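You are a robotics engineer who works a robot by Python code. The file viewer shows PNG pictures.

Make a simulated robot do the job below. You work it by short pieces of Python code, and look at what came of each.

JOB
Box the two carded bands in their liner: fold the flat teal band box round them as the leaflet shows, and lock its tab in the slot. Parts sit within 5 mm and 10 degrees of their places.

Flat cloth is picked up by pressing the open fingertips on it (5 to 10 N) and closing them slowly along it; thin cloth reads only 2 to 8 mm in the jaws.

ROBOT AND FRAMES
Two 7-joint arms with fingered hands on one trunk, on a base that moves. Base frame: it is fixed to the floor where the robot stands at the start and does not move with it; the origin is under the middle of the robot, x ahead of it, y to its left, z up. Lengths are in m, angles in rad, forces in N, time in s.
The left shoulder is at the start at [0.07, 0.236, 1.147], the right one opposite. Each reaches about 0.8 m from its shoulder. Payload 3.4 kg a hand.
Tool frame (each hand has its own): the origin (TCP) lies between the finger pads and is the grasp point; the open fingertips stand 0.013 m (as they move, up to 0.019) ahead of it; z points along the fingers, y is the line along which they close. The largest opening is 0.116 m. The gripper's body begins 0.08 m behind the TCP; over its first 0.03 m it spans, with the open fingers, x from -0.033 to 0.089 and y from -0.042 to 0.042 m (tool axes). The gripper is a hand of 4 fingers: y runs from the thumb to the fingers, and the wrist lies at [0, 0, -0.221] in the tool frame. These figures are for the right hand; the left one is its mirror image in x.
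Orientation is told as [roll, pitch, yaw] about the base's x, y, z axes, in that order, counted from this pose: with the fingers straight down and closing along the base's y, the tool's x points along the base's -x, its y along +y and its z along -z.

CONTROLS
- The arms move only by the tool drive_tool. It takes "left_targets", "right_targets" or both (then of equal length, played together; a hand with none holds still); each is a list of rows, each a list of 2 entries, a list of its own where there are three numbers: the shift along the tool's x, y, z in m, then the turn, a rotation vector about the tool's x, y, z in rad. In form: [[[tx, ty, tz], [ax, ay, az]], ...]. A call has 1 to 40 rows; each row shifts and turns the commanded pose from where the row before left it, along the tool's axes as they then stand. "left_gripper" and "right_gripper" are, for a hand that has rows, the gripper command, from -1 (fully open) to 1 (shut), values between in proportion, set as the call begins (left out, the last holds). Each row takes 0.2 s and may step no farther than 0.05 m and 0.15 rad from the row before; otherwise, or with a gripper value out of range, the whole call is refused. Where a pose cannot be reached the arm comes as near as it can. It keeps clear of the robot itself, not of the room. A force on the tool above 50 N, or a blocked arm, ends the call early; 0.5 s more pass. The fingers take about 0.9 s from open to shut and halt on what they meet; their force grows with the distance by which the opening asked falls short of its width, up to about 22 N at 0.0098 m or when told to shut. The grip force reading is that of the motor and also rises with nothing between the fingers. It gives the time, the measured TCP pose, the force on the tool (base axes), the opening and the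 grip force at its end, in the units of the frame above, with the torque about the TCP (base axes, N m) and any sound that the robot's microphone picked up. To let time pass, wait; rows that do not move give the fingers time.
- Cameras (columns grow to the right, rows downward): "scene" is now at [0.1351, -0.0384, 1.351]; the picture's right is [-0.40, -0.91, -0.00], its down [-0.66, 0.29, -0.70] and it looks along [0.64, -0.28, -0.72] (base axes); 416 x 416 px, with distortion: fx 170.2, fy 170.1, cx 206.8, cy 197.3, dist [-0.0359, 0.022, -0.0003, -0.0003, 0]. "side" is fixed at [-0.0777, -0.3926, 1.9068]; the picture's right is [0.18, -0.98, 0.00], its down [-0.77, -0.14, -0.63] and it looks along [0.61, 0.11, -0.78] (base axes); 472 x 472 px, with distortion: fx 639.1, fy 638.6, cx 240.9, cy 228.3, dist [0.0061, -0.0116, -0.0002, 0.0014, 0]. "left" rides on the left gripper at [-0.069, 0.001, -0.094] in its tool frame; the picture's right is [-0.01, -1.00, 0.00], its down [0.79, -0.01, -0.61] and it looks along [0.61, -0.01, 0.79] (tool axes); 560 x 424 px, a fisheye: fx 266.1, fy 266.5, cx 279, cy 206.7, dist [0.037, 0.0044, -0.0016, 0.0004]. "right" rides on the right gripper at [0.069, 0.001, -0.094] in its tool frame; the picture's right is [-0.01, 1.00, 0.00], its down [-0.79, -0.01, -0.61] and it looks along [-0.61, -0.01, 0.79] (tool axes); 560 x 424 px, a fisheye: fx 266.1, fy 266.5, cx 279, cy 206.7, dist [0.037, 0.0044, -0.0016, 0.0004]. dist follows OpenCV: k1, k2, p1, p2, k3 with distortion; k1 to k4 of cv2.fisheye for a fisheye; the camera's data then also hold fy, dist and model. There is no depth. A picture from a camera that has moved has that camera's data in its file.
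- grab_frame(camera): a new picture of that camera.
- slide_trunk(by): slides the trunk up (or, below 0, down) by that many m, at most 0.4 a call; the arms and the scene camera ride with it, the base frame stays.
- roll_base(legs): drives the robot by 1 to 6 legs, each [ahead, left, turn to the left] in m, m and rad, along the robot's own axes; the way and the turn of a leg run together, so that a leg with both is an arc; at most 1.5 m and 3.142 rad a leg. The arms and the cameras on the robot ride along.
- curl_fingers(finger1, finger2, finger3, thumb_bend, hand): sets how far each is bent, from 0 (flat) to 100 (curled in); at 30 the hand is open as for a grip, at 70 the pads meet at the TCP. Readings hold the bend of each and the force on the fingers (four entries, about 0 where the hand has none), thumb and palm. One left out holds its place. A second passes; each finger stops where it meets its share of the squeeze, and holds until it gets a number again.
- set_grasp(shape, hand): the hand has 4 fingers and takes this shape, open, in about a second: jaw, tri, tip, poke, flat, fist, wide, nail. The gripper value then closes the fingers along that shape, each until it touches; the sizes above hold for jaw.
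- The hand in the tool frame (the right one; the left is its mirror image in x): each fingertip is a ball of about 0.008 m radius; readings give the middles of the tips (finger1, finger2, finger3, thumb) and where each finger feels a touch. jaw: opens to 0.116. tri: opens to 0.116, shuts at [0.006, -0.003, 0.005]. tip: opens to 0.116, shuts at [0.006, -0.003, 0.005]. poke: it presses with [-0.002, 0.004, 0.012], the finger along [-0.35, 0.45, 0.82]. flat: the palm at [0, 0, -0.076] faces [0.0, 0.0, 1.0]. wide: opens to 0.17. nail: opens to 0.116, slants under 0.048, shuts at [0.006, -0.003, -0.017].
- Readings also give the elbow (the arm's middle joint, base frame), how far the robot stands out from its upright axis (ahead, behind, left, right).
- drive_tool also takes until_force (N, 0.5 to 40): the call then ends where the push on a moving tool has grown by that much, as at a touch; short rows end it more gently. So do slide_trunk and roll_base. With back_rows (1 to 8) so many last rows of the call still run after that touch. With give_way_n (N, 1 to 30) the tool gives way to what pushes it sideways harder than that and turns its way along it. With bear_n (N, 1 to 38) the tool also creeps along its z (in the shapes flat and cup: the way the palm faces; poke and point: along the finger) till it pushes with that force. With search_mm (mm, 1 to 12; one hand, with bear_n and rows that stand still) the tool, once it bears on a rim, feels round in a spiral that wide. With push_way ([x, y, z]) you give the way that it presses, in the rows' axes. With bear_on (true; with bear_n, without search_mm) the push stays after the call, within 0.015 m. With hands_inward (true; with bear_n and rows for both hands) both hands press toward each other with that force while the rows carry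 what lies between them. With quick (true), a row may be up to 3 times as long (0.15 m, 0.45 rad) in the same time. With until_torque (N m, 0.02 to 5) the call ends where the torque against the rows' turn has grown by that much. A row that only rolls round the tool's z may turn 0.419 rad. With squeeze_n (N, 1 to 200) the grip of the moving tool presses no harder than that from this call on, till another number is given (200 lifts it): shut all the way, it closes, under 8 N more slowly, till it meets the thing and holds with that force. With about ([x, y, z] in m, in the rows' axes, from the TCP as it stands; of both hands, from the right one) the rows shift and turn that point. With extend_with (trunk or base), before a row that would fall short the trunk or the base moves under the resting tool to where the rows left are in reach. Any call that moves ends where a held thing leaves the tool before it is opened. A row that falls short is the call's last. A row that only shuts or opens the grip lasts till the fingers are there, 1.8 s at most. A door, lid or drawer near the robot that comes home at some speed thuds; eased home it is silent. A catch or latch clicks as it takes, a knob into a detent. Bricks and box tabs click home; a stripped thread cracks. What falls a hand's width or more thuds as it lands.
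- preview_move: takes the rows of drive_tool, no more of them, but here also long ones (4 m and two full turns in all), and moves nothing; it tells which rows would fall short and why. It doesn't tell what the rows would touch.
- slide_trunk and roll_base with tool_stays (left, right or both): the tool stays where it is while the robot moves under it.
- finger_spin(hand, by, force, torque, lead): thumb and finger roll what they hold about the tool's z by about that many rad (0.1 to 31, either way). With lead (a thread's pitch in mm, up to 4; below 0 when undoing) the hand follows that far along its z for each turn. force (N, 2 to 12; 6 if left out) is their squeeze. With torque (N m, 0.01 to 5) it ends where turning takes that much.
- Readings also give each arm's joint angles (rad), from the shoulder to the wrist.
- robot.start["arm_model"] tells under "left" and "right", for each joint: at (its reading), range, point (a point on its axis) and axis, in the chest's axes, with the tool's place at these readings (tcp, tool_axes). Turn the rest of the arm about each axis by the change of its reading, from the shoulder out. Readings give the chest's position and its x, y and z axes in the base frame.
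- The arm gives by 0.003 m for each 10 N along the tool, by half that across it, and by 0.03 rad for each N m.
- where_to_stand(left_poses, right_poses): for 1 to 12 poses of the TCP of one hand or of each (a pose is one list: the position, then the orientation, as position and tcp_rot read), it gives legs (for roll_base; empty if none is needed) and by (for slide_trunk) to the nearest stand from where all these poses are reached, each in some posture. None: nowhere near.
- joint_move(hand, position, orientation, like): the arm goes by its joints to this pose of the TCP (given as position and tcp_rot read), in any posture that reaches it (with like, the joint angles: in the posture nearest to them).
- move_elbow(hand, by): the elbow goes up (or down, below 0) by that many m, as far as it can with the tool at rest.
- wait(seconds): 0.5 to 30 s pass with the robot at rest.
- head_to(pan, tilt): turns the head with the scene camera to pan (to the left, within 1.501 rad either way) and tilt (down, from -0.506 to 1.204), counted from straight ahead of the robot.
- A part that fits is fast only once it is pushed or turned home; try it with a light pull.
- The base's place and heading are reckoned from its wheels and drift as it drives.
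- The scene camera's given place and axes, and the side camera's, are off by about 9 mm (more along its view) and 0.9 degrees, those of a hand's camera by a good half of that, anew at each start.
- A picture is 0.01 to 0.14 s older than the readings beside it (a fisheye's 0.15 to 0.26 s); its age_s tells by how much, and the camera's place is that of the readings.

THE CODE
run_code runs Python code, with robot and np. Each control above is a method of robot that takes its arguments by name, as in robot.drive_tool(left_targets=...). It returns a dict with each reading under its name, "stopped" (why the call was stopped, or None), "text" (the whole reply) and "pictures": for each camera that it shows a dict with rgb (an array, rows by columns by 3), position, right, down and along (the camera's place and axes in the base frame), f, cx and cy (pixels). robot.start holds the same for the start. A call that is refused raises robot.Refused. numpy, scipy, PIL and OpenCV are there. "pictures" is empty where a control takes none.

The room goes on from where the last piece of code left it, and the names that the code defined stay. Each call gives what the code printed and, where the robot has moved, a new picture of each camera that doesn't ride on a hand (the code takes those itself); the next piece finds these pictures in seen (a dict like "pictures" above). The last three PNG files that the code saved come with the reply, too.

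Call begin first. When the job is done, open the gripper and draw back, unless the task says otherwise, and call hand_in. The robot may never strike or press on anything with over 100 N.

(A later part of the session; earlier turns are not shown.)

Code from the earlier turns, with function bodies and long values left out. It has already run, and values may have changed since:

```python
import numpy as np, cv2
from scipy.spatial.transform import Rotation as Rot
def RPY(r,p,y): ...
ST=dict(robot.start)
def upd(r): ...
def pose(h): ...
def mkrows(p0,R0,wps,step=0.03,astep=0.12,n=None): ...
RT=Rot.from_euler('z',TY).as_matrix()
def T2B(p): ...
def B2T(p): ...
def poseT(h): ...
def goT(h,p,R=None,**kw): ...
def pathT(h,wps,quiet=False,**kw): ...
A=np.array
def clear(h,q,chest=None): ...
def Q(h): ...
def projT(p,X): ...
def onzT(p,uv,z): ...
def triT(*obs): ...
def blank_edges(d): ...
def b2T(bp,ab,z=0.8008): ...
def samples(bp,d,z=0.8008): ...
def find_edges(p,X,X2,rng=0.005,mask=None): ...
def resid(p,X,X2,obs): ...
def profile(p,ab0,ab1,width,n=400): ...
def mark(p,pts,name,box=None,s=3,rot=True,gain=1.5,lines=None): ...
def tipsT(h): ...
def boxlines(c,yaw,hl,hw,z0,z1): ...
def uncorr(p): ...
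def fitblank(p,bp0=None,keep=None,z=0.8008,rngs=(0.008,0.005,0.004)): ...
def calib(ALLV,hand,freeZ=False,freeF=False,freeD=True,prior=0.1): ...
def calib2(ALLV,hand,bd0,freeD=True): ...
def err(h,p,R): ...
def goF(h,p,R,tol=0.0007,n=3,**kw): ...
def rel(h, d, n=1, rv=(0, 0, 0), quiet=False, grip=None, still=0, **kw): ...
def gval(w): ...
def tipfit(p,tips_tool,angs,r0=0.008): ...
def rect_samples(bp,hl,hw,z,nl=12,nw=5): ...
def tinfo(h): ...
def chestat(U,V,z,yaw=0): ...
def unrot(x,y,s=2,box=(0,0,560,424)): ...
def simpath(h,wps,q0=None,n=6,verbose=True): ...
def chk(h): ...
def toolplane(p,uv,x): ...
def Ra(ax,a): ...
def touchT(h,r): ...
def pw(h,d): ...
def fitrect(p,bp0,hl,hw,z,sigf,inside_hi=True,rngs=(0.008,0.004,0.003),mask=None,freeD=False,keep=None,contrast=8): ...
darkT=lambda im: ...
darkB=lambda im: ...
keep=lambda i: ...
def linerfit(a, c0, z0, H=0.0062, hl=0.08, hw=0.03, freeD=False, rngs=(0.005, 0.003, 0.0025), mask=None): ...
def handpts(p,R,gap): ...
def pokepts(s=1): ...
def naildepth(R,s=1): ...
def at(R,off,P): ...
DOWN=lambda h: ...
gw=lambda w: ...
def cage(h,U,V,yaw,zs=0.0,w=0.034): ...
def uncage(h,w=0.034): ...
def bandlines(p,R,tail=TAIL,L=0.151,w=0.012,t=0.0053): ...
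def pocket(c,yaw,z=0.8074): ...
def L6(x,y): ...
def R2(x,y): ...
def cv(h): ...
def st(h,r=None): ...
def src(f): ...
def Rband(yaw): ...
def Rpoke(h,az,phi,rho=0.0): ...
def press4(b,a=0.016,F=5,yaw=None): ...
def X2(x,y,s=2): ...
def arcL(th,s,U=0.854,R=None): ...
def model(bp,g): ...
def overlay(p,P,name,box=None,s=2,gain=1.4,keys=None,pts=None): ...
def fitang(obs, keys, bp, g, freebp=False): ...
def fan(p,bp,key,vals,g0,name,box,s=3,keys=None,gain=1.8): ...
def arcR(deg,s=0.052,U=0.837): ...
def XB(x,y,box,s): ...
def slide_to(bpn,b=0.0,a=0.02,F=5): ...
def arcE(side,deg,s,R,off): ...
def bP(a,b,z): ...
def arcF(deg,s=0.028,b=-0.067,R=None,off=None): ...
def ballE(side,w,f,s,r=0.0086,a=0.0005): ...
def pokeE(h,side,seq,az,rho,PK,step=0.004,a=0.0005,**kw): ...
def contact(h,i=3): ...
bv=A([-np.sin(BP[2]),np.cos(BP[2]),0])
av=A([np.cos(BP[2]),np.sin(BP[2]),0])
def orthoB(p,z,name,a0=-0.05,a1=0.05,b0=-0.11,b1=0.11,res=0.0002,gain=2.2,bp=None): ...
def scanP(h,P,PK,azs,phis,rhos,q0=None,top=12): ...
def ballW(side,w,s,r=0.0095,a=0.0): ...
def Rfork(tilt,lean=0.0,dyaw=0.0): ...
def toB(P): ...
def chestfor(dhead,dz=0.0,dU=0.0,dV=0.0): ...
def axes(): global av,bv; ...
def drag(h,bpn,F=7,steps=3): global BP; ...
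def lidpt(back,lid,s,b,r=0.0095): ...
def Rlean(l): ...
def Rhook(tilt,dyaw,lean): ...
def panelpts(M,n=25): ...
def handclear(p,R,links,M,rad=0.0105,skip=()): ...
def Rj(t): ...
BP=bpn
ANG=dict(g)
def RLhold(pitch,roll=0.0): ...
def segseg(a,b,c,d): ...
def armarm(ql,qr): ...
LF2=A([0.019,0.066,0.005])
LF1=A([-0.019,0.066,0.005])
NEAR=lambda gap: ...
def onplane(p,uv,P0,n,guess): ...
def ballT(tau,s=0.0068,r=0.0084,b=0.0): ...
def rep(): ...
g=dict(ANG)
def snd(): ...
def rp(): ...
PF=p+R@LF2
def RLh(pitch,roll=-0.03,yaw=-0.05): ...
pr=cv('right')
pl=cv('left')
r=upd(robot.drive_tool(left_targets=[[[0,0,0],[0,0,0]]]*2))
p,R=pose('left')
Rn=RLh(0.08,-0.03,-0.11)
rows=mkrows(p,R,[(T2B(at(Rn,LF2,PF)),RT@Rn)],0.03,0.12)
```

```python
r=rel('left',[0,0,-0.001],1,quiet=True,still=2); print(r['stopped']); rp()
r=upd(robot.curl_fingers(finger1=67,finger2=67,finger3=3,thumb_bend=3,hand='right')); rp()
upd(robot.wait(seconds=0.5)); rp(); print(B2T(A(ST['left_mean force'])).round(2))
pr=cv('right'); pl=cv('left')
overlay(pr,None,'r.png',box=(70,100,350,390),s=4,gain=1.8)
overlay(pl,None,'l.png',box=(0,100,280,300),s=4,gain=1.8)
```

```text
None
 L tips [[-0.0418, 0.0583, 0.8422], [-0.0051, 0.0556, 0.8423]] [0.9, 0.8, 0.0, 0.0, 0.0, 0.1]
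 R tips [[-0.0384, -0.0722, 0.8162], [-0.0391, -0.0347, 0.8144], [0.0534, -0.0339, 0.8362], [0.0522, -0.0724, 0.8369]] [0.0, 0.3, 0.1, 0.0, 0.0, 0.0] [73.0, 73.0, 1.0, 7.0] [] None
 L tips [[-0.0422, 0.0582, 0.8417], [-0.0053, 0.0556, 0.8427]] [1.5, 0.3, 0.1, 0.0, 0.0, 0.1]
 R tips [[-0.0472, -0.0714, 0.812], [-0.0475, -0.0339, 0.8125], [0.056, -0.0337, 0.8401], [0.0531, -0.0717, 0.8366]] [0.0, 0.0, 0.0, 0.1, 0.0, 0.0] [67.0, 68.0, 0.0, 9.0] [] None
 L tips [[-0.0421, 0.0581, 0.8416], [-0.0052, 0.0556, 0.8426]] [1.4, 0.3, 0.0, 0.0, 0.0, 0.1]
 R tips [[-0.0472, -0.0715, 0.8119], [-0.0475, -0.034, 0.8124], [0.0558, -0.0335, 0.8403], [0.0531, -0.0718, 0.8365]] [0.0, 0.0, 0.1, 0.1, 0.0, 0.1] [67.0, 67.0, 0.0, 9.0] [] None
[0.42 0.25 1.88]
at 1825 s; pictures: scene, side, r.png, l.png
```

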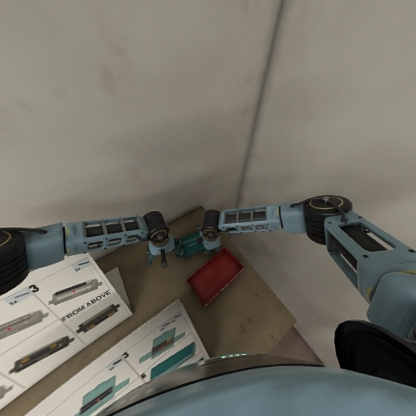

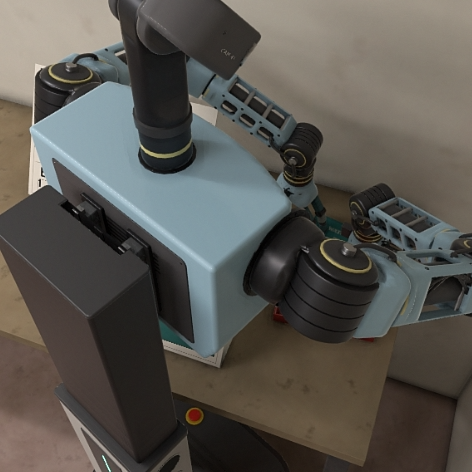

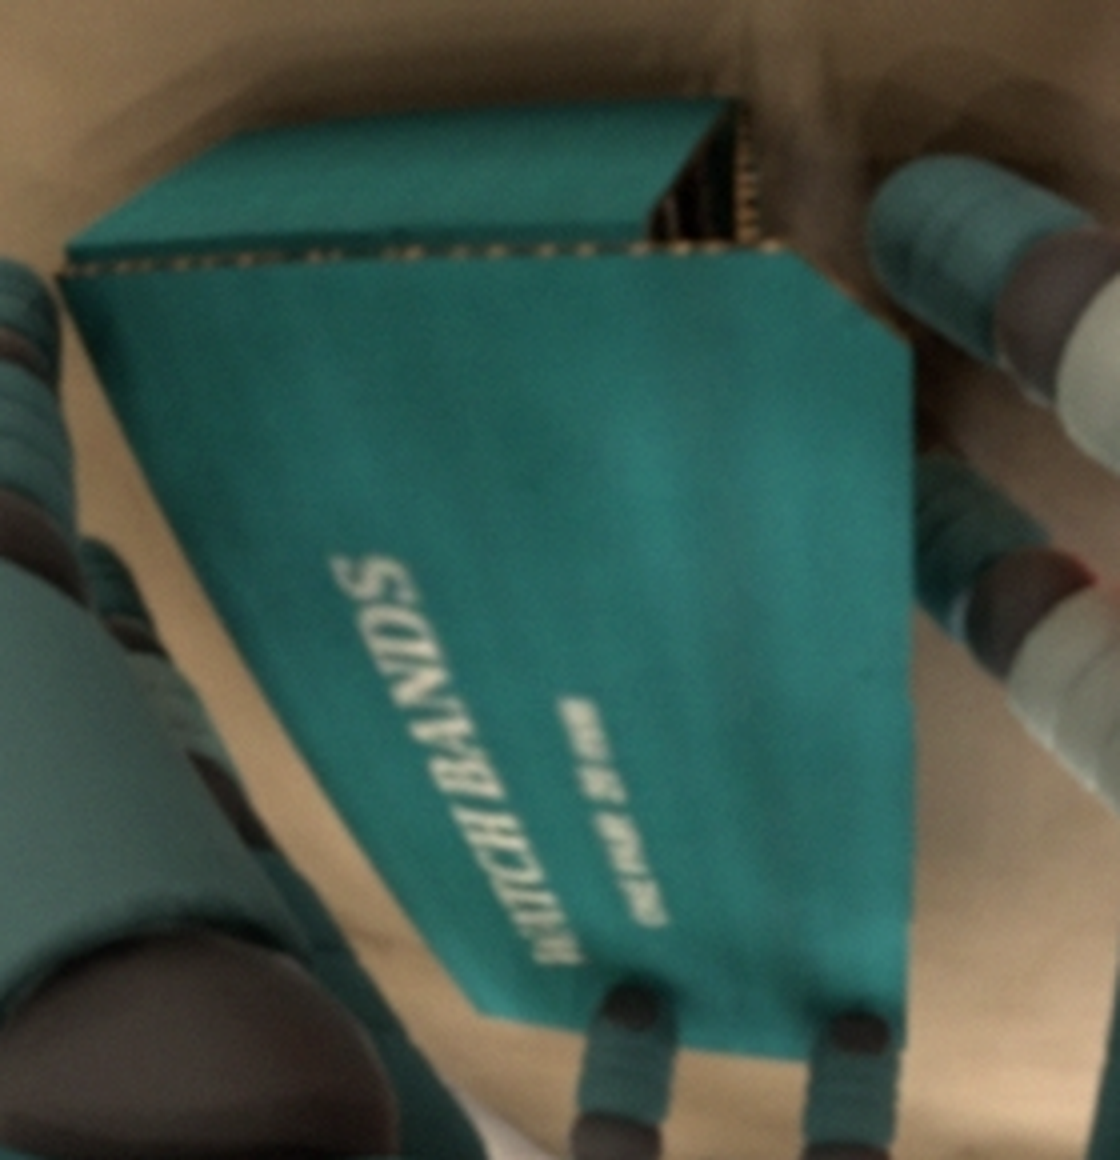

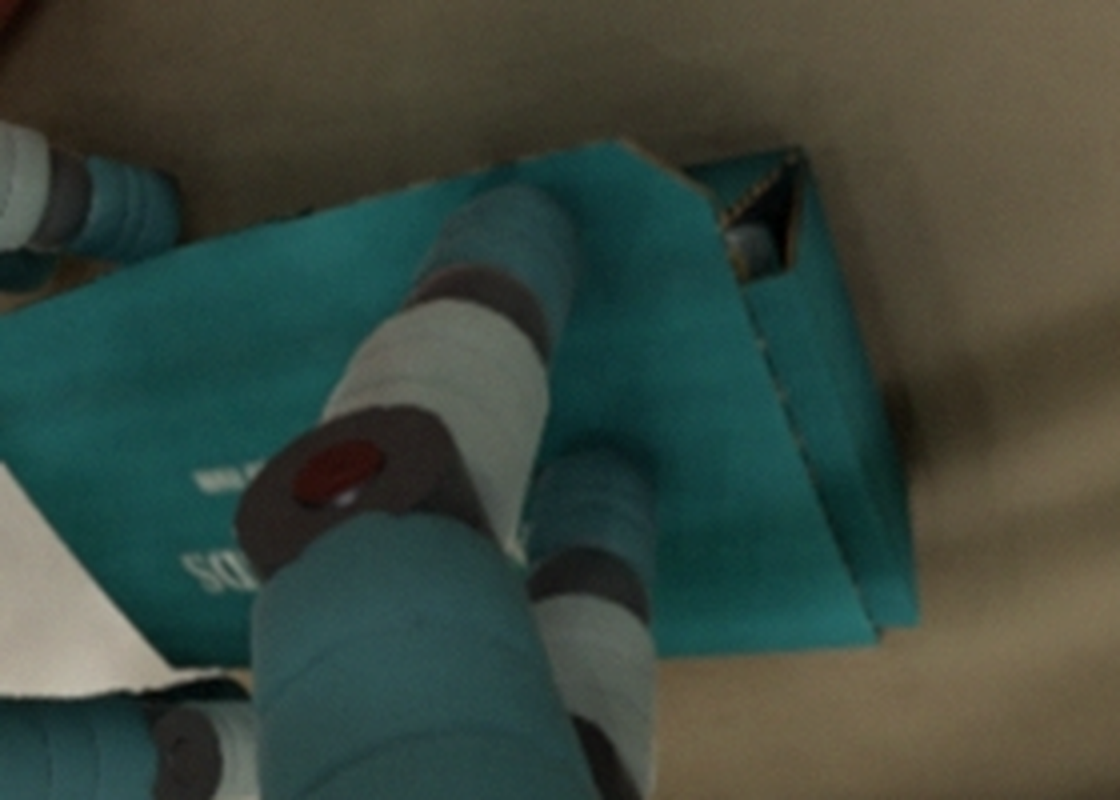

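```python
bR=(70,100,350,390); bL=(0,100,280,300)
obs=[(pr,XB(733,100,bR,4),'wr',0),(pr,XB(243,132,bR,4),'wr',3),(pr,XB(648,217,bR,4),'wr',1),(pr,XB(66,245,bR,4),'wr',2),(pr,XB(57,277,bR,4),'lid',0),
 (pl,XB(803,148,bL,4),'wl',0),(pl,XB(787,270,bL,4),'wl',1),(pl,XB(918,622,bL,4),'wl',2),(pl,XB(878,642,bL,4),'lid',3)]
b2,g2=fitang(obs,['wr','wl','back'],BP,ANG,freebp=True)
for fa in (70,75,80,85,90):
    g2['front']=fa; M=model(b2,g2)
    uv=(np.array(projT(pr,M['front'][[0,1]]))+0.5-A(bR[:2]))*4; uvl=(np.array(projT(pl,M['front'][[3,2]]))+0.5-A(bL[:2]))*4
    print(fa,uv.round(0).tolist(),uvl.round(0).tolist())
g2['front']=77; g2['flap']=5
overlay(pr,model(b2,g2),'r.png',box=bR,s=4,gain=1.8)
overlay(pl,model(b2,g2),'l.png',box=bL,s=4,gain=1.8)
```

```text
{'wr': 85.5, 'wl': 78.9, 'back': 90.1} [ 0.8657 -0.3017 -0.1401] res px [ 0.2  1.4  1.5  1.1 -1.   0.2  0.1 -0.2 -0.5 -1.6 -1.2  1.3  0.4 -0.7 -0.9 -0.4  0.1 -0.6]
70 [[749.0, 102.0], [817.0, 234.0]] [[799.0, 143.0], [710.0, 171.0]]
75 [[749.0, 102.0], [780.0, 239.0]] [[799.0, 143.0], [715.0, 196.0]]
80 [[749.0, 102.0], [741.0, 243.0]] [[799.0, 143.0], [721.0, 222.0]]
85 [[749.0, 102.0], [703.0, 245.0]] [[799.0, 143.0], [728.0, 246.0]]
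90 [[749.0, 102.0], [666.0, 246.0]] [[799.0, 143.0], [735.0, 268.0]]
at 1825 s; pictures: r.png, l.png
```

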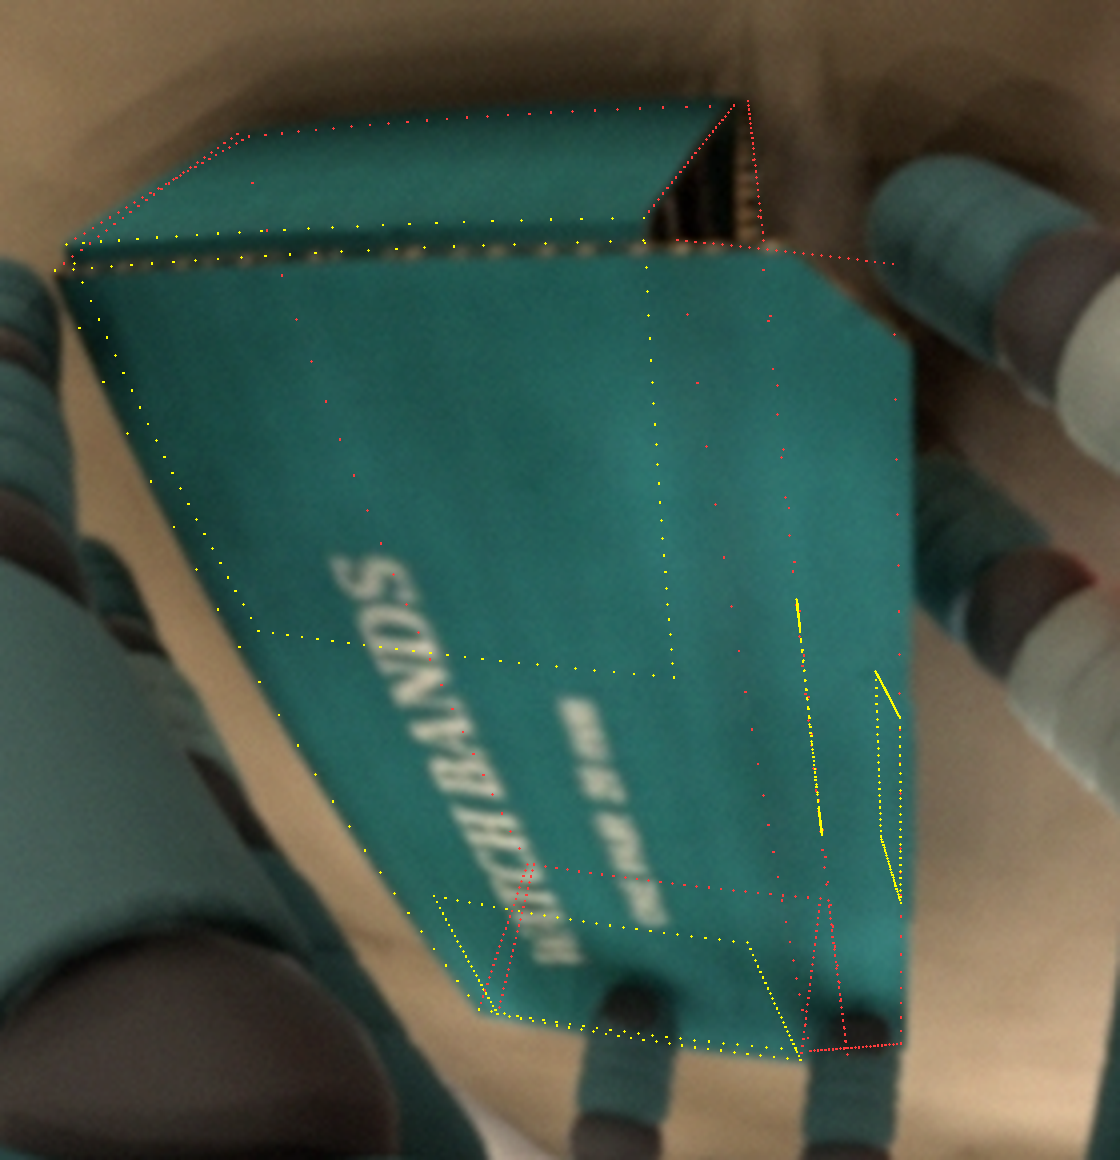

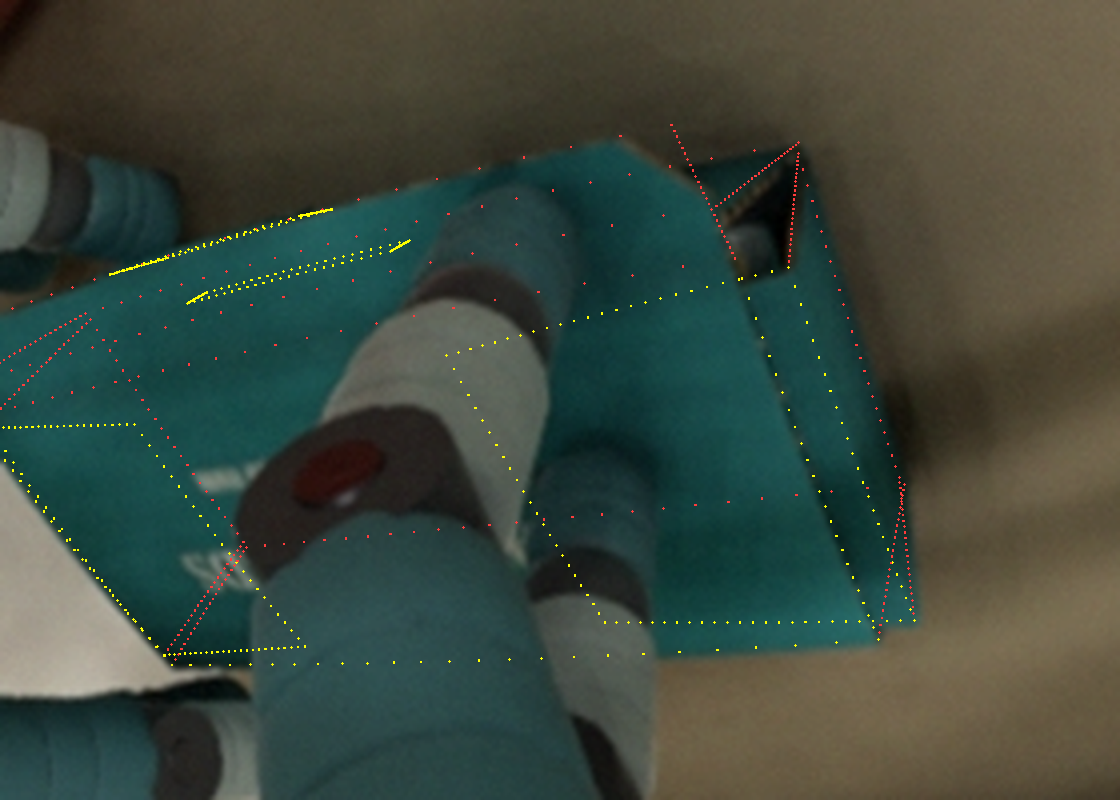

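```python
BP=b2.copy(); ANG.update(wr=85.5,wl=79,front=80,flap=5); axes()
print(toB(tipsT('left')).round(4)); print(toB(tipsT('right')).round(4))
p,R=poseT('left'); print('cur rel',Rot.from_matrix(R@RLh(0,0,0).T).as_rotvec()@A([av,bv,[0,0,1]]).T)
PN=p+R@LF1; PF=p+R@LF2
for pit,yw in ((0.04,-0.30),(0.15,-0.30),(0.2,-0.4),(0.15,-0.4)):
    R1=RLh(0.04,-0.03,yw); p1=at(R1,LF1,PN); PF1=p1+R1@LF2
    Rn=RLh(pit,-0.03,yw); pn=at(Rn,LF2,PF1)
    print(pit,yw,'tips',toB(A([pn+Rn@LF1,pn+Rn@LF2,pn+Rn@A([0.019,-0.066,0.005]),pn+Rn@A([-0.019,-0.066,0.005])])).round(4).tolist())
    q=simpath('left',[(p1,R1),(pn,Rn)])
    try: print(armarm(q if np.ndim(q)==1 else q[-1],Q('right')))
    except Exception as e: print(e)
```

```text
[[-0.0429  0.0599  0.8415]
 [-0.0053  0.0549  0.8428]
 [ 0.0097  0.1859  0.8476]
 [-0.0268  0.1907  0.8455]]
[[-0.0536 -0.0694  0.8119]
 [-0.0523 -0.0319  0.8124]
 [ 0.0509 -0.036   0.8403]
 [ 0.0466 -0.0742  0.8365]]
cur rel [ 0.0286 -0.0408 -0.1219]
0.04 -0.3 tips [[-0.0435, 0.0598, 0.8413], [-0.0072, 0.0485, 0.8424], [0.0316, 0.1746, 0.8478], [-0.0046, 0.1858, 0.8467]]
[ 0.876  -0.1849  0.8495] 0.0 [ 1.28  0.36 -1.92  1.44 -1.87  1.12  2.7 ] 0.3 (np.float64(0.04), 'fore-leaflet') worst (np.float64(0.038), 'fore-leaflet')
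[ 0.876  -0.1849  0.8495] 0.0 [ 1.28  0.36 -1.92  1.44 -1.87  1.12  2.7 ] 0.3 (np.float64(0.04), 'fore-leaflet') worst (np.float64(0.038), 'fore-leaflet')
[(np.float64(0.057), 'wrist', 'wrist'), (np.float64(0.063), 'wrist', 'fore'), (np.float64(0.068), 'fore', 'wrist')]
0.15 -0.3 tips [[-0.0431, 0.0598, 0.8373], [-0.0072, 0.0485, 0.8424], [0.0308, 0.1746, 0.852], [-0.0051, 0.1858, 0.8469]]
[ 0.876  -0.1849  0.8495] 0.0 [ 1.28  0.36 -1.92  1.44 -1.87  1.12  2.7 ] 0.3 (np.float64(0.04), 'fore-leaflet') worst (np.float64(0.038), 'fore-leaflet')
[ 0.8752 -0.1848  0.8496] 0.0 [ 1.29  0.37 -1.96  1.54 -2.02  1.11  2.85] 0.15 (np.float64(0.044), 'fore-leaflet') worst (np.float64(0.038), 'fore-leaflet')
[(np.float64(0.054), 'wrist', 'wrist'), (np.float64(0.058), 'fore', 'wrist'), (np.float64(0.062), 'neck', 'wrist')]
0.2 -0.4 tips [[-0.0429, 0.0598, 0.8358], [-0.0085, 0.045, 0.8423], [0.0412, 0.1665, 0.8561], [0.0068, 0.1813, 0.8495]]
[ 0.8809 -0.1897  0.8496] 0.0 [ 1.28  0.34 -1.92  1.41 -1.85  1.12  2.58] 0.42 (np.float64(0.042), 'fore-leaflet') worst (np.float64(0.038), 'fore-leaflet')
[ 0.8796 -0.1895  0.8508] 0.0 [ 1.3   0.35 -1.98  1.54 -2.07  1.11  2.81] 0.2 (np.float64(0.048), 'fore-leaflet') worst (np.float64(0.038), 'fore-leaflet')
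[(np.float64(0.05), 'wrist', 'wrist'), (np.float64(0.053), 'fore', 'wrist'), (np.float64(0.057), 'neck', 'wrist')]
0.15 -0.4 tips [[-0.0432, 0.0598, 0.8375], [-0.0085, 0.045, 0.8423], [0.0418, 0.1665, 0.8536], [0.0071, 0.1813, 0.8488]]
[ 0.8809 -0.1897  0.8496] 0.0 [ 1.28  0.34 -1.92  1.41 -1.85  1.12  2.58] 0.42 (np.float64(0.042), 'fore-leaflet') worst (np.float64(0.038), 'fore-leaflet')
[ 0.88   -0.1896  0.8505] 0.0 [ 1.3   0.35 -1.97  1.51 -2.    1.1   2.74] 0.27 (np.float64(0.046), 'fore-leaflet') worst (np.float64(0.038), 'fore-leaflet')
[(np.float64(0.051), 'wrist', 'wrist'), (np.float64(0.057), 'fore', 'wrist'), (np.float64(0.059), 'wrist', 'fore')]
at 1825 s; pictures: none, as the robot has not moved
```

```python
def msgs(r): return [l for l in r['text'].split('\n') if any(w in l.lower() for w in ('sound','click','crack','thud','heard','reach','stopped','short','blocked'))]
p,R=poseT('left'); PN=p+R@LF1; print(toB(PN[None]))
wps=[]
for pit,yw in ((0.045,-0.18),(0.06,-0.24),(0.07,-0.30)):
    Rn=RLh(pit,-0.03,yw); wps.append((at(Rn,LF1,PN),Rn))
r=pathT('left',wps,quiet=True); print(msgs(r))
upd(robot.wait(seconds=0.5)); rp(); print(ST['left_joint angles'])
p,R=poseT('left'); print('cur rel',Rot.from_matrix(R@RLh(0.07,-0.03,-0.3).T).as_rotvec()@A([av,bv,[0,0,1]]).T)
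pr=cv('right'); pl=cv('left'); g=dict(ANG)
overlay(pr,model(BP,g),'r.png',box=bR,s=4,gain=1.8,keys=['front','lid','flap','wr'])
overlay(pl,model(BP,g),'l.png',box=bL,s=4,gain=1.8,keys=['front','lid','flap','wl'])
```

```text
[[-0.0435  0.0598  0.8413]]
[]
 L tips [[-0.0446, 0.06, 0.8429], [-0.0095, 0.0486, 0.8461]] [0.4, 0.0, 0.0, 0.0, 0.0, 0.1]
 R tips [[-0.0536, -0.0695, 0.8119], [-0.0522, -0.032, 0.8124], [0.051, -0.0361, 0.8403], [0.0466, -0.0743, 0.8365]] [0.1, 0.0, 0.1, 0.1, 0.1, 0.0] [67.0, 67.0, 0.0, 9.0] [] None
[1.285, 0.372, -1.93, 1.491, -1.913, 1.121, 2.751]
cur rel [-0.      0.0011  0.0008]
at 1827 s; pictures: scene, side, r.png, l.png
```

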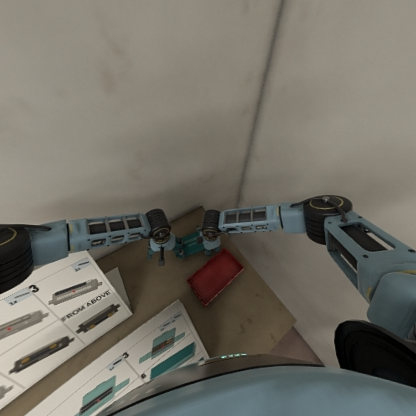

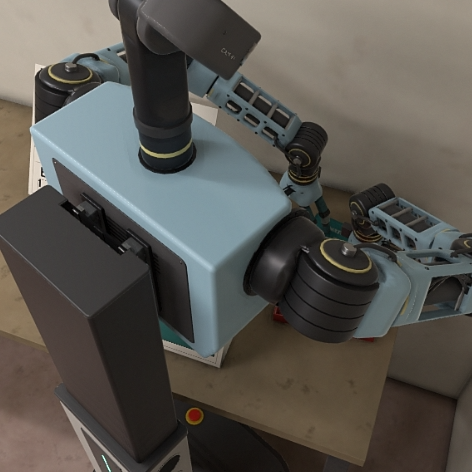

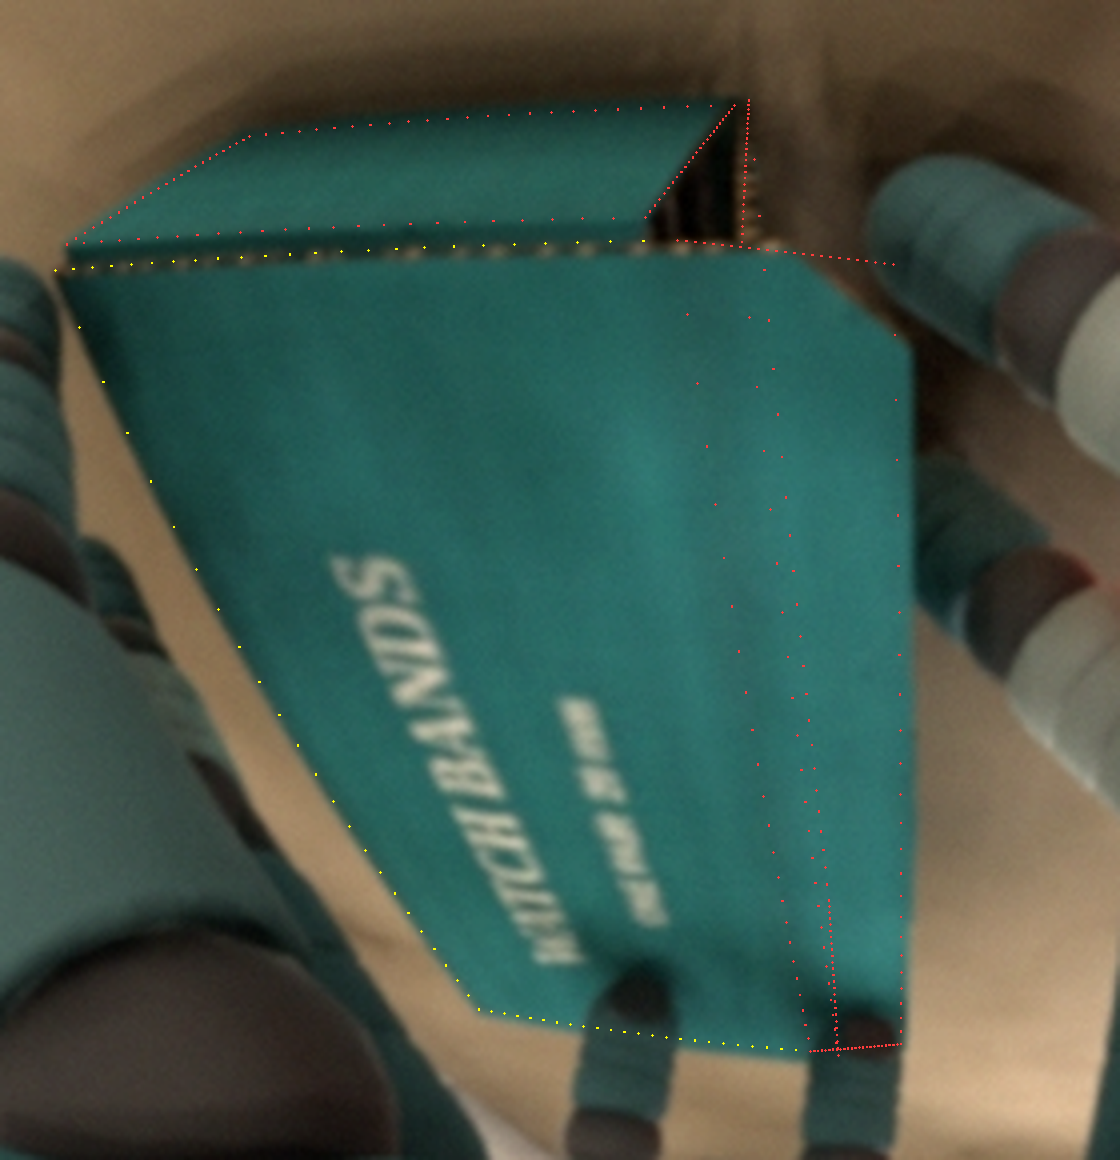

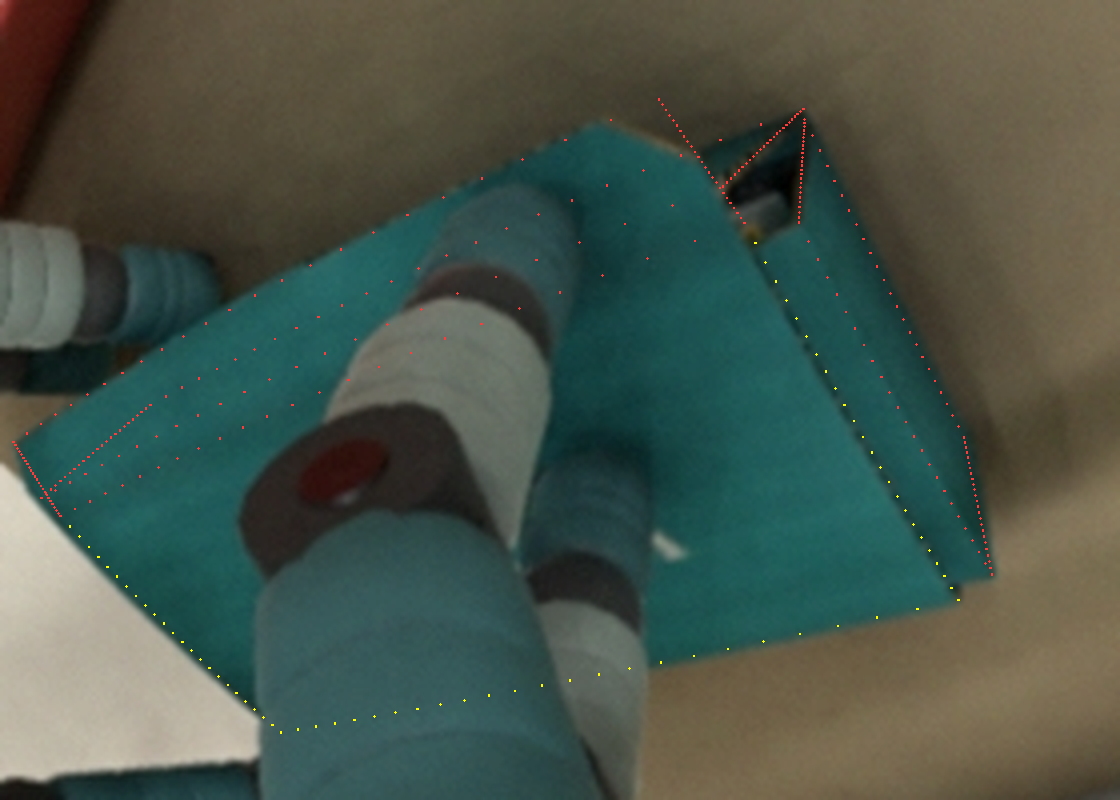

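```python
R=Rj(0.12); HK=A([-0.019,0.0045,0.0025])
pt=at(R,HK,bP(-0.0412,-0.035,0.8135)); print(pt,poseT('right')[0])
r=goT('right',pt,R,quiet=True,squeeze_n=200); print(msgs(r)); upd(robot.wait(seconds=0.5)); rp(); print(poseT('right')[0]-pt)
r=upd(robot.curl_fingers(finger1=69,finger2=69,finger3=9,thumb_bend=9,hand='right')); rp(); print(ST['right_fingertips'])
upd(robot.wait(seconds=0.5)); rp()
```

```text
[ 0.8215 -0.35    0.8165] [ 0.8175 -0.3469  0.8174]
[]
 L tips [[-0.0445, 0.0599, 0.8429], [-0.0095, 0.0485, 0.8461]] [0.4, 0.1, 0.0, 0.0, 0.0, 0.0]
 R tips [[-0.0493, -0.0734, 0.8118], [-0.0493, -0.0359, 0.8125], [0.0505, -0.0359, 0.838], [0.0508, -0.0746, 0.8375]] [0.1, 0.0, 0.0, 0.0, 0.0, 0.1] [67.0, 67.0, 3.0, 9.0] [] None
[-0.001 -0.001  0.001]
 L tips [[-0.0445, 0.0601, 0.8429], [-0.0094, 0.0487, 0.8461]] [0.5, 0.1, 0.0, 0.0, 0.1, 0.1]
 R tips [[-0.0459, -0.0748, 0.8123], [-0.0473, -0.0361, 0.8127], [0.0458, -0.0368, 0.8335], [0.046, -0.0742, 0.8341]] [0.0, 0.0, 0.0, 0.1, 0.1, 0.0] [69.0, 69.0, 8.0, 12.0] [] None
[[0.0198, 0.0084, 0.0043], [-0.0188, 0.01, 0.0037], [-0.0186, -0.085, -0.0057], [0.0188, -0.0854, -0.0062]]
 L tips [[-0.0446, 0.06, 0.8428], [-0.0095, 0.0486, 0.846]] [0.4, 0.0, 0.0, 0.0, 0.0, 0.0]
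 R tips [[-0.0458, -0.0748, 0.8123], [-0.0473, -0.0362, 0.8127], [0.0459, -0.0369, 0.8335], [0.046, -0.0743, 0.8341]] [0.0, 0.1, 0.0, 0.1, 0.1, 0.1] [69.0, 69.0, 8.0, 12.0] [] None
at 1830 s; pictures: scene, side
```

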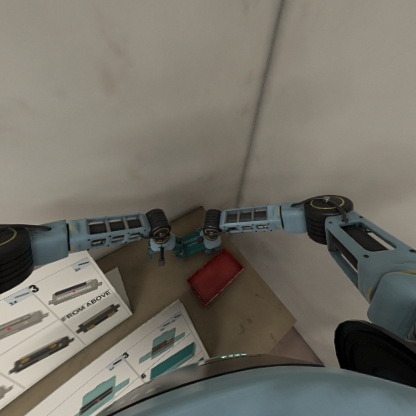

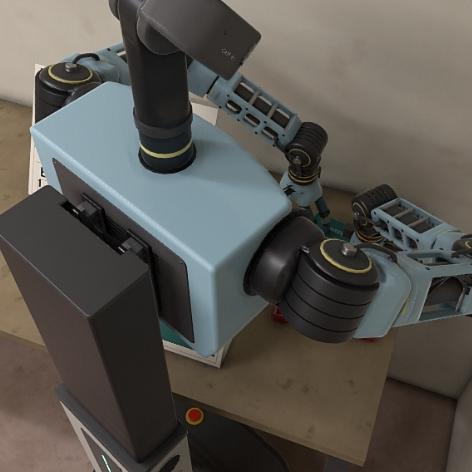

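```python
r=rel('right',[0,0,-0.0015],1,quiet=True,still=1); rp()
r=upd(robot.curl_fingers(finger1=72,finger2=73,hand='right')); rp(); print(ST.get('right_touch') if 'right_touch' in ST['text'] else None)
upd(robot.wait(seconds=0.5)); rp()
pr=cv('right'); pl=cv('left'); g=dict(ANG); g['front']=90
overlay(pr,model(BP,g),'r.png',box=bR,s=4,gain=1.8,keys=['front','lid','flap','wr'])
overlay(pl,model(BP,g),'l.png',box=bL,s=4,gain=1.8,keys=['front','lid','flap','wl'])
```

```text
L tips [[-0.0446, 0.06, 0.8429], [-0.0095, 0.0486, 0.8461]] [0.4, 0.0, 0.0, 0.1, 0.0, 0.1]
 R tips [[-0.0447, -0.0749, 0.8109], [-0.0463, -0.0363, 0.8113], [0.0469, -0.0368, 0.8321], [0.0471, -0.0742, 0.8327]] [0.1, 0.0, 0.1, 0.0, 0.2, 0.1] [69.0, 69.0, 8.0, 12.0] [] None
 L tips [[-0.0449, 0.0593, 0.844], [-0.0092, 0.0485, 0.8463]] [1.0, 0.0, 0.1, 0.0, 0.0, 0.1]
 R tips [[-0.0411, -0.0738, 0.813], [-0.0384, -0.0366, 0.815], [0.0478, -0.0361, 0.8316], [0.0471, -0.0745, 0.8315]] [0.0, 2.5, 1.2, 0.0, 1.7, 0.1] [72.0, 74.0, 9.0, 9.0] [] None
[None, [-0.0191, 0.0112, -0.021], [-0.0192, -0.0726, -0.0107], [0.0185, -0.0729, -0.0105]]
 L tips [[-0.0451, 0.0595, 0.8439], [-0.0095, 0.0486, 0.8462]] [0.9, 0.0, 0.0, 0.0, 0.1, 0.1]
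 R tips [[-0.0411, -0.0737, 0.8131], [-0.0388, -0.0363, 0.8143], [0.0464, -0.0368, 0.8317], [0.046, -0.074, 0.8312]] [0.0, 2.2, 1.5, 0.1, 1.5, 0.0] [72.0, 73.0, 9.0, 15.0] [] None
at 1833 s; pictures: scene, side, r.png, l.png
```

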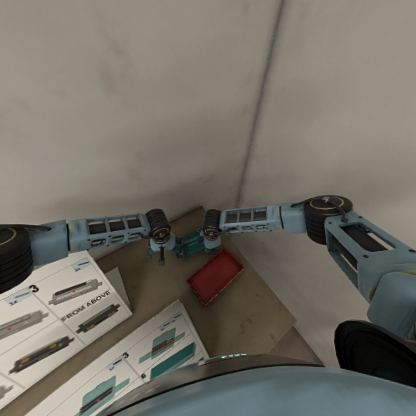

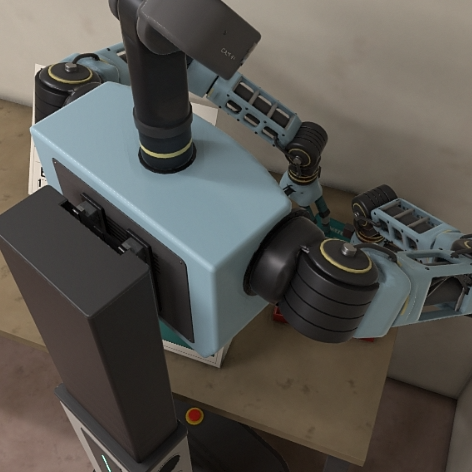

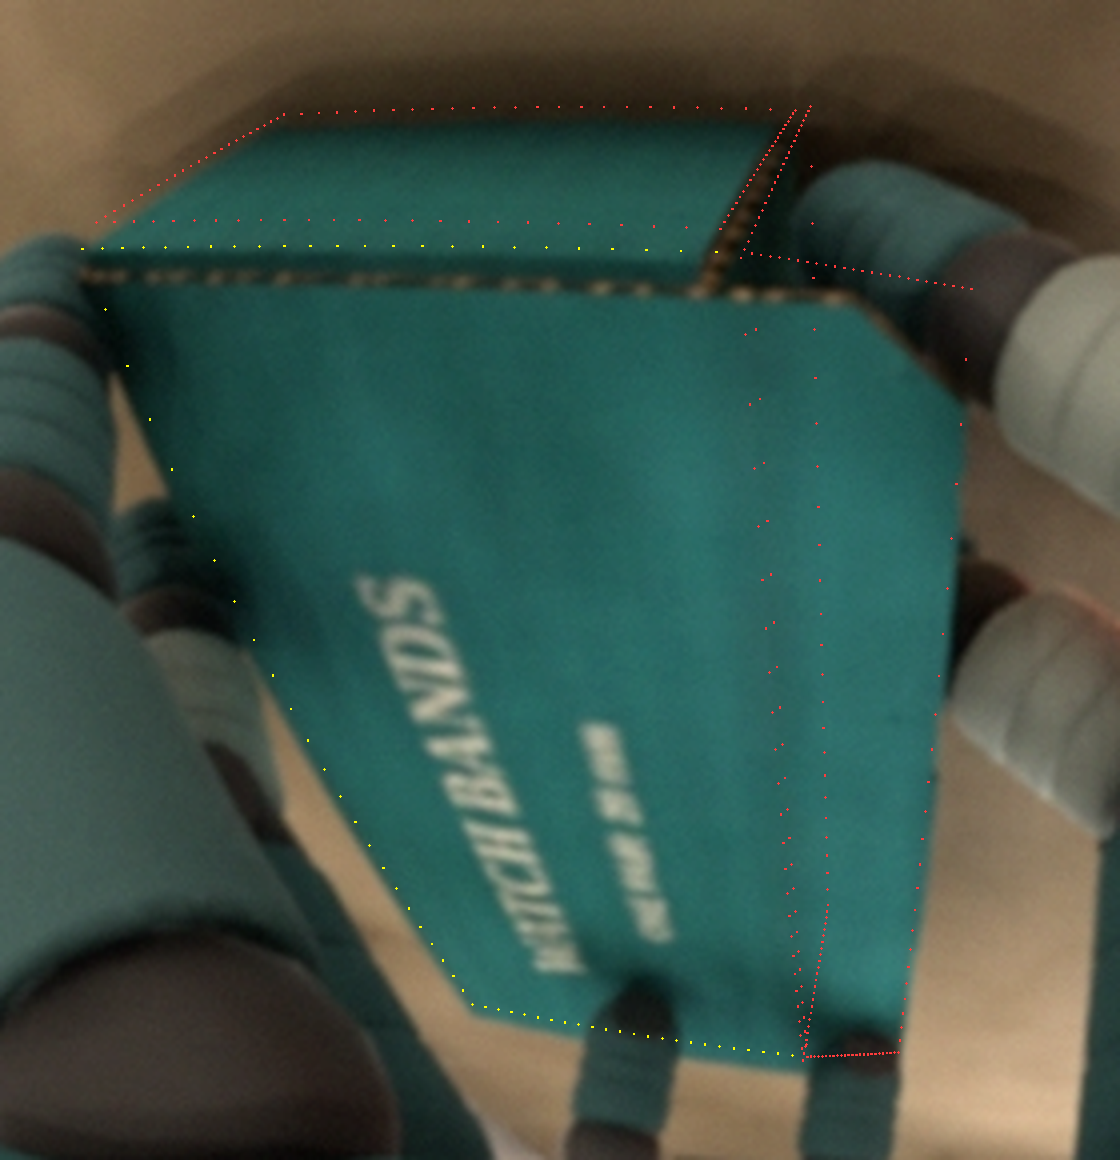

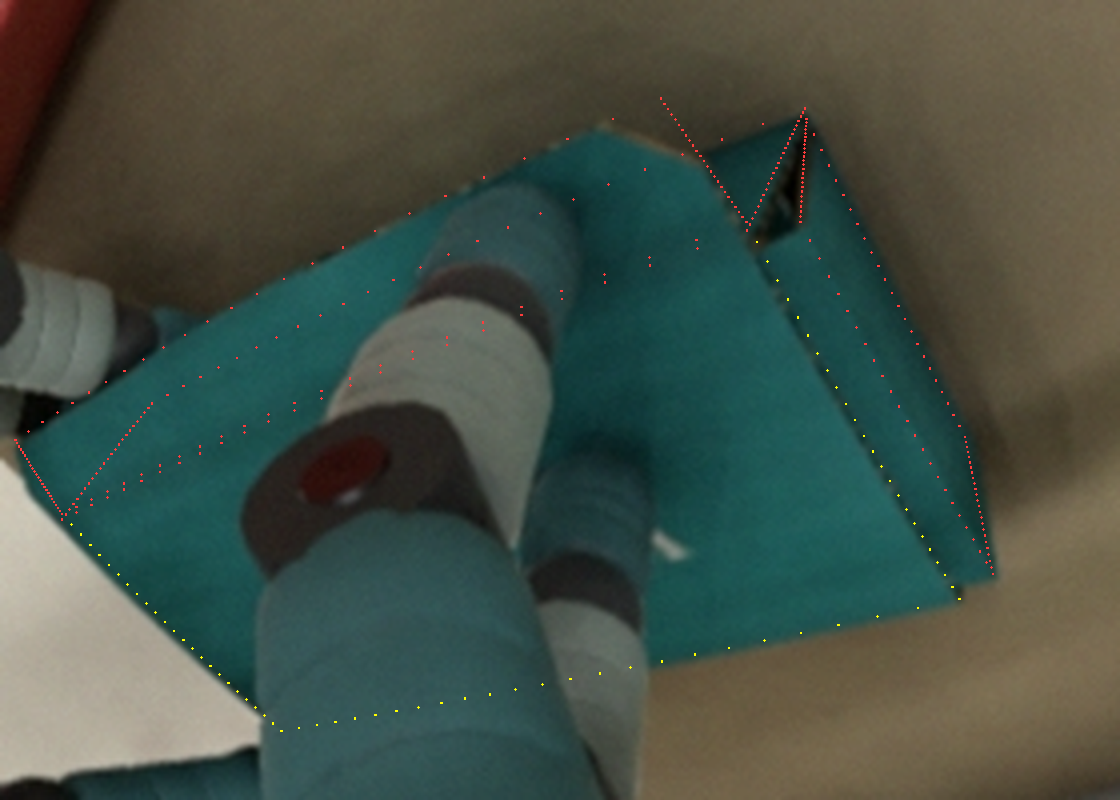

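```python
p,R=poseT('left'); PF=p+R@LF2; print(toB(PF[None]))
PF[2]=0.8432
Rn=RLh(0.0,-0.03,-0.30)
r=goT('left',at(Rn,LF2,PF),Rn,quiet=True); print(msgs(r)); upd(robot.wait(seconds=0.5)); rp(); print(B2T(A(ST['left_mean force'])).round(2))
for i in range(4):
    F=B2T(A(ST['left_mean force']))[2]
    if F>7: break
    rel('left',[0,0,-0.0008],1,quiet=True,still=1); upd(robot.wait(seconds=0.5)); rp(); print(B2T(A(ST['left_mean force'])).round(2))
pr=cv('right'); pl=cv('left')
overlay(pr,model(BP,g),'r.png',box=bR,s=4,gain=1.8,keys=['front','lid','flap','wr'])
overlay(pl,model(BP,g),'l.png',box=bL,s=4,gain=1.8,keys=['front','lid','flap','wl'])
```

```text
[[-0.009   0.0488  0.8453]]
[]
 L tips [[-0.0452, 0.0598, 0.8433], [-0.0094, 0.049, 0.8438]] [0.9, 0.9, 0.0, 0.1, 0.0, 0.1]
 R tips [[-0.0412, -0.0737, 0.8131], [-0.039, -0.0363, 0.8142], [0.0463, -0.0367, 0.8315], [0.0459, -0.0739, 0.8311]] [0.0, 2.3, 1.4, 0.1, 1.4, 0.0] [72.0, 73.0, 9.0, 15.0] [] None
[0.46 0.22 1.94]
 L tips [[-0.0447, 0.0609, 0.8421], [-0.0089, 0.0491, 0.842]] [1.1, 2.5, 0.0, 0.0, 0.0, 0.0]
 R tips [[-0.0413, -0.0737, 0.8132], [-0.039, -0.0363, 0.8143], [0.0462, -0.0367, 0.8316], [0.0458, -0.0739, 0.8312]] [0.0, 2.2, 1.5, 0.0, 1.2, 0.0] [72.0, 73.0, 9.0, 15.0] [] None
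[-0.02  0.13  2.72]
 L tips [[-0.0459, 0.0603, 0.8424], [-0.0099, 0.0476, 0.8425]] [2.2, 1.8, 0.0, 0.0, 0.0, 0.1]
 R tips [[-0.0413, -0.0737, 0.813], [-0.0391, -0.0363, 0.8141], [0.0461, -0.0366, 0.8318], [0.0458, -0.0738, 0.8313]] [0.1, 2.5, 1.4, 0.1, 1.3, 0.0] [72.0, 73.0, 9.0, 15.0] [] None
[ 0.31 -0.28  3.67]
 L tips [[-0.046, 0.0597, 0.8424], [-0.0094, 0.0479, 0.8421]] [1.2, 4.8, 0.0, 0.1, 0.0, 0.0]
 R tips [[-0.0414, -0.0737, 0.8131], [-0.0392, -0.0363, 0.8142], [0.046, -0.0366, 0.8319], [0.0457, -0.0738, 0.8314]] [0.1, 2.3, 1.6, 0.1, 1.4, 0.0] [72.0, 73.0, 9.0, 15.0] [] None
[-0.41 -0.09  6.18]
 L tips [[-0.045, 0.06, 0.8417], [-0.0084, 0.0491, 0.8417]] [2.7, 3.8, 0.1, 0.1, 0.1, 0.1]
 R tips [[-0.0414, -0.0737, 0.813], [-0.0392, -0.0363, 0.8141], [0.046, -0.0366, 0.8318], [0.0457, -0.0738, 0.8313]] [0.1, 2.5, 1.6, 0.1, 1.4, 0.0] [72.0, 73.0, 9.0, 15.0] [] None
[-0.6   0.56  6.45]
at 1841 s; pictures: scene, side, r.png, l.png
```

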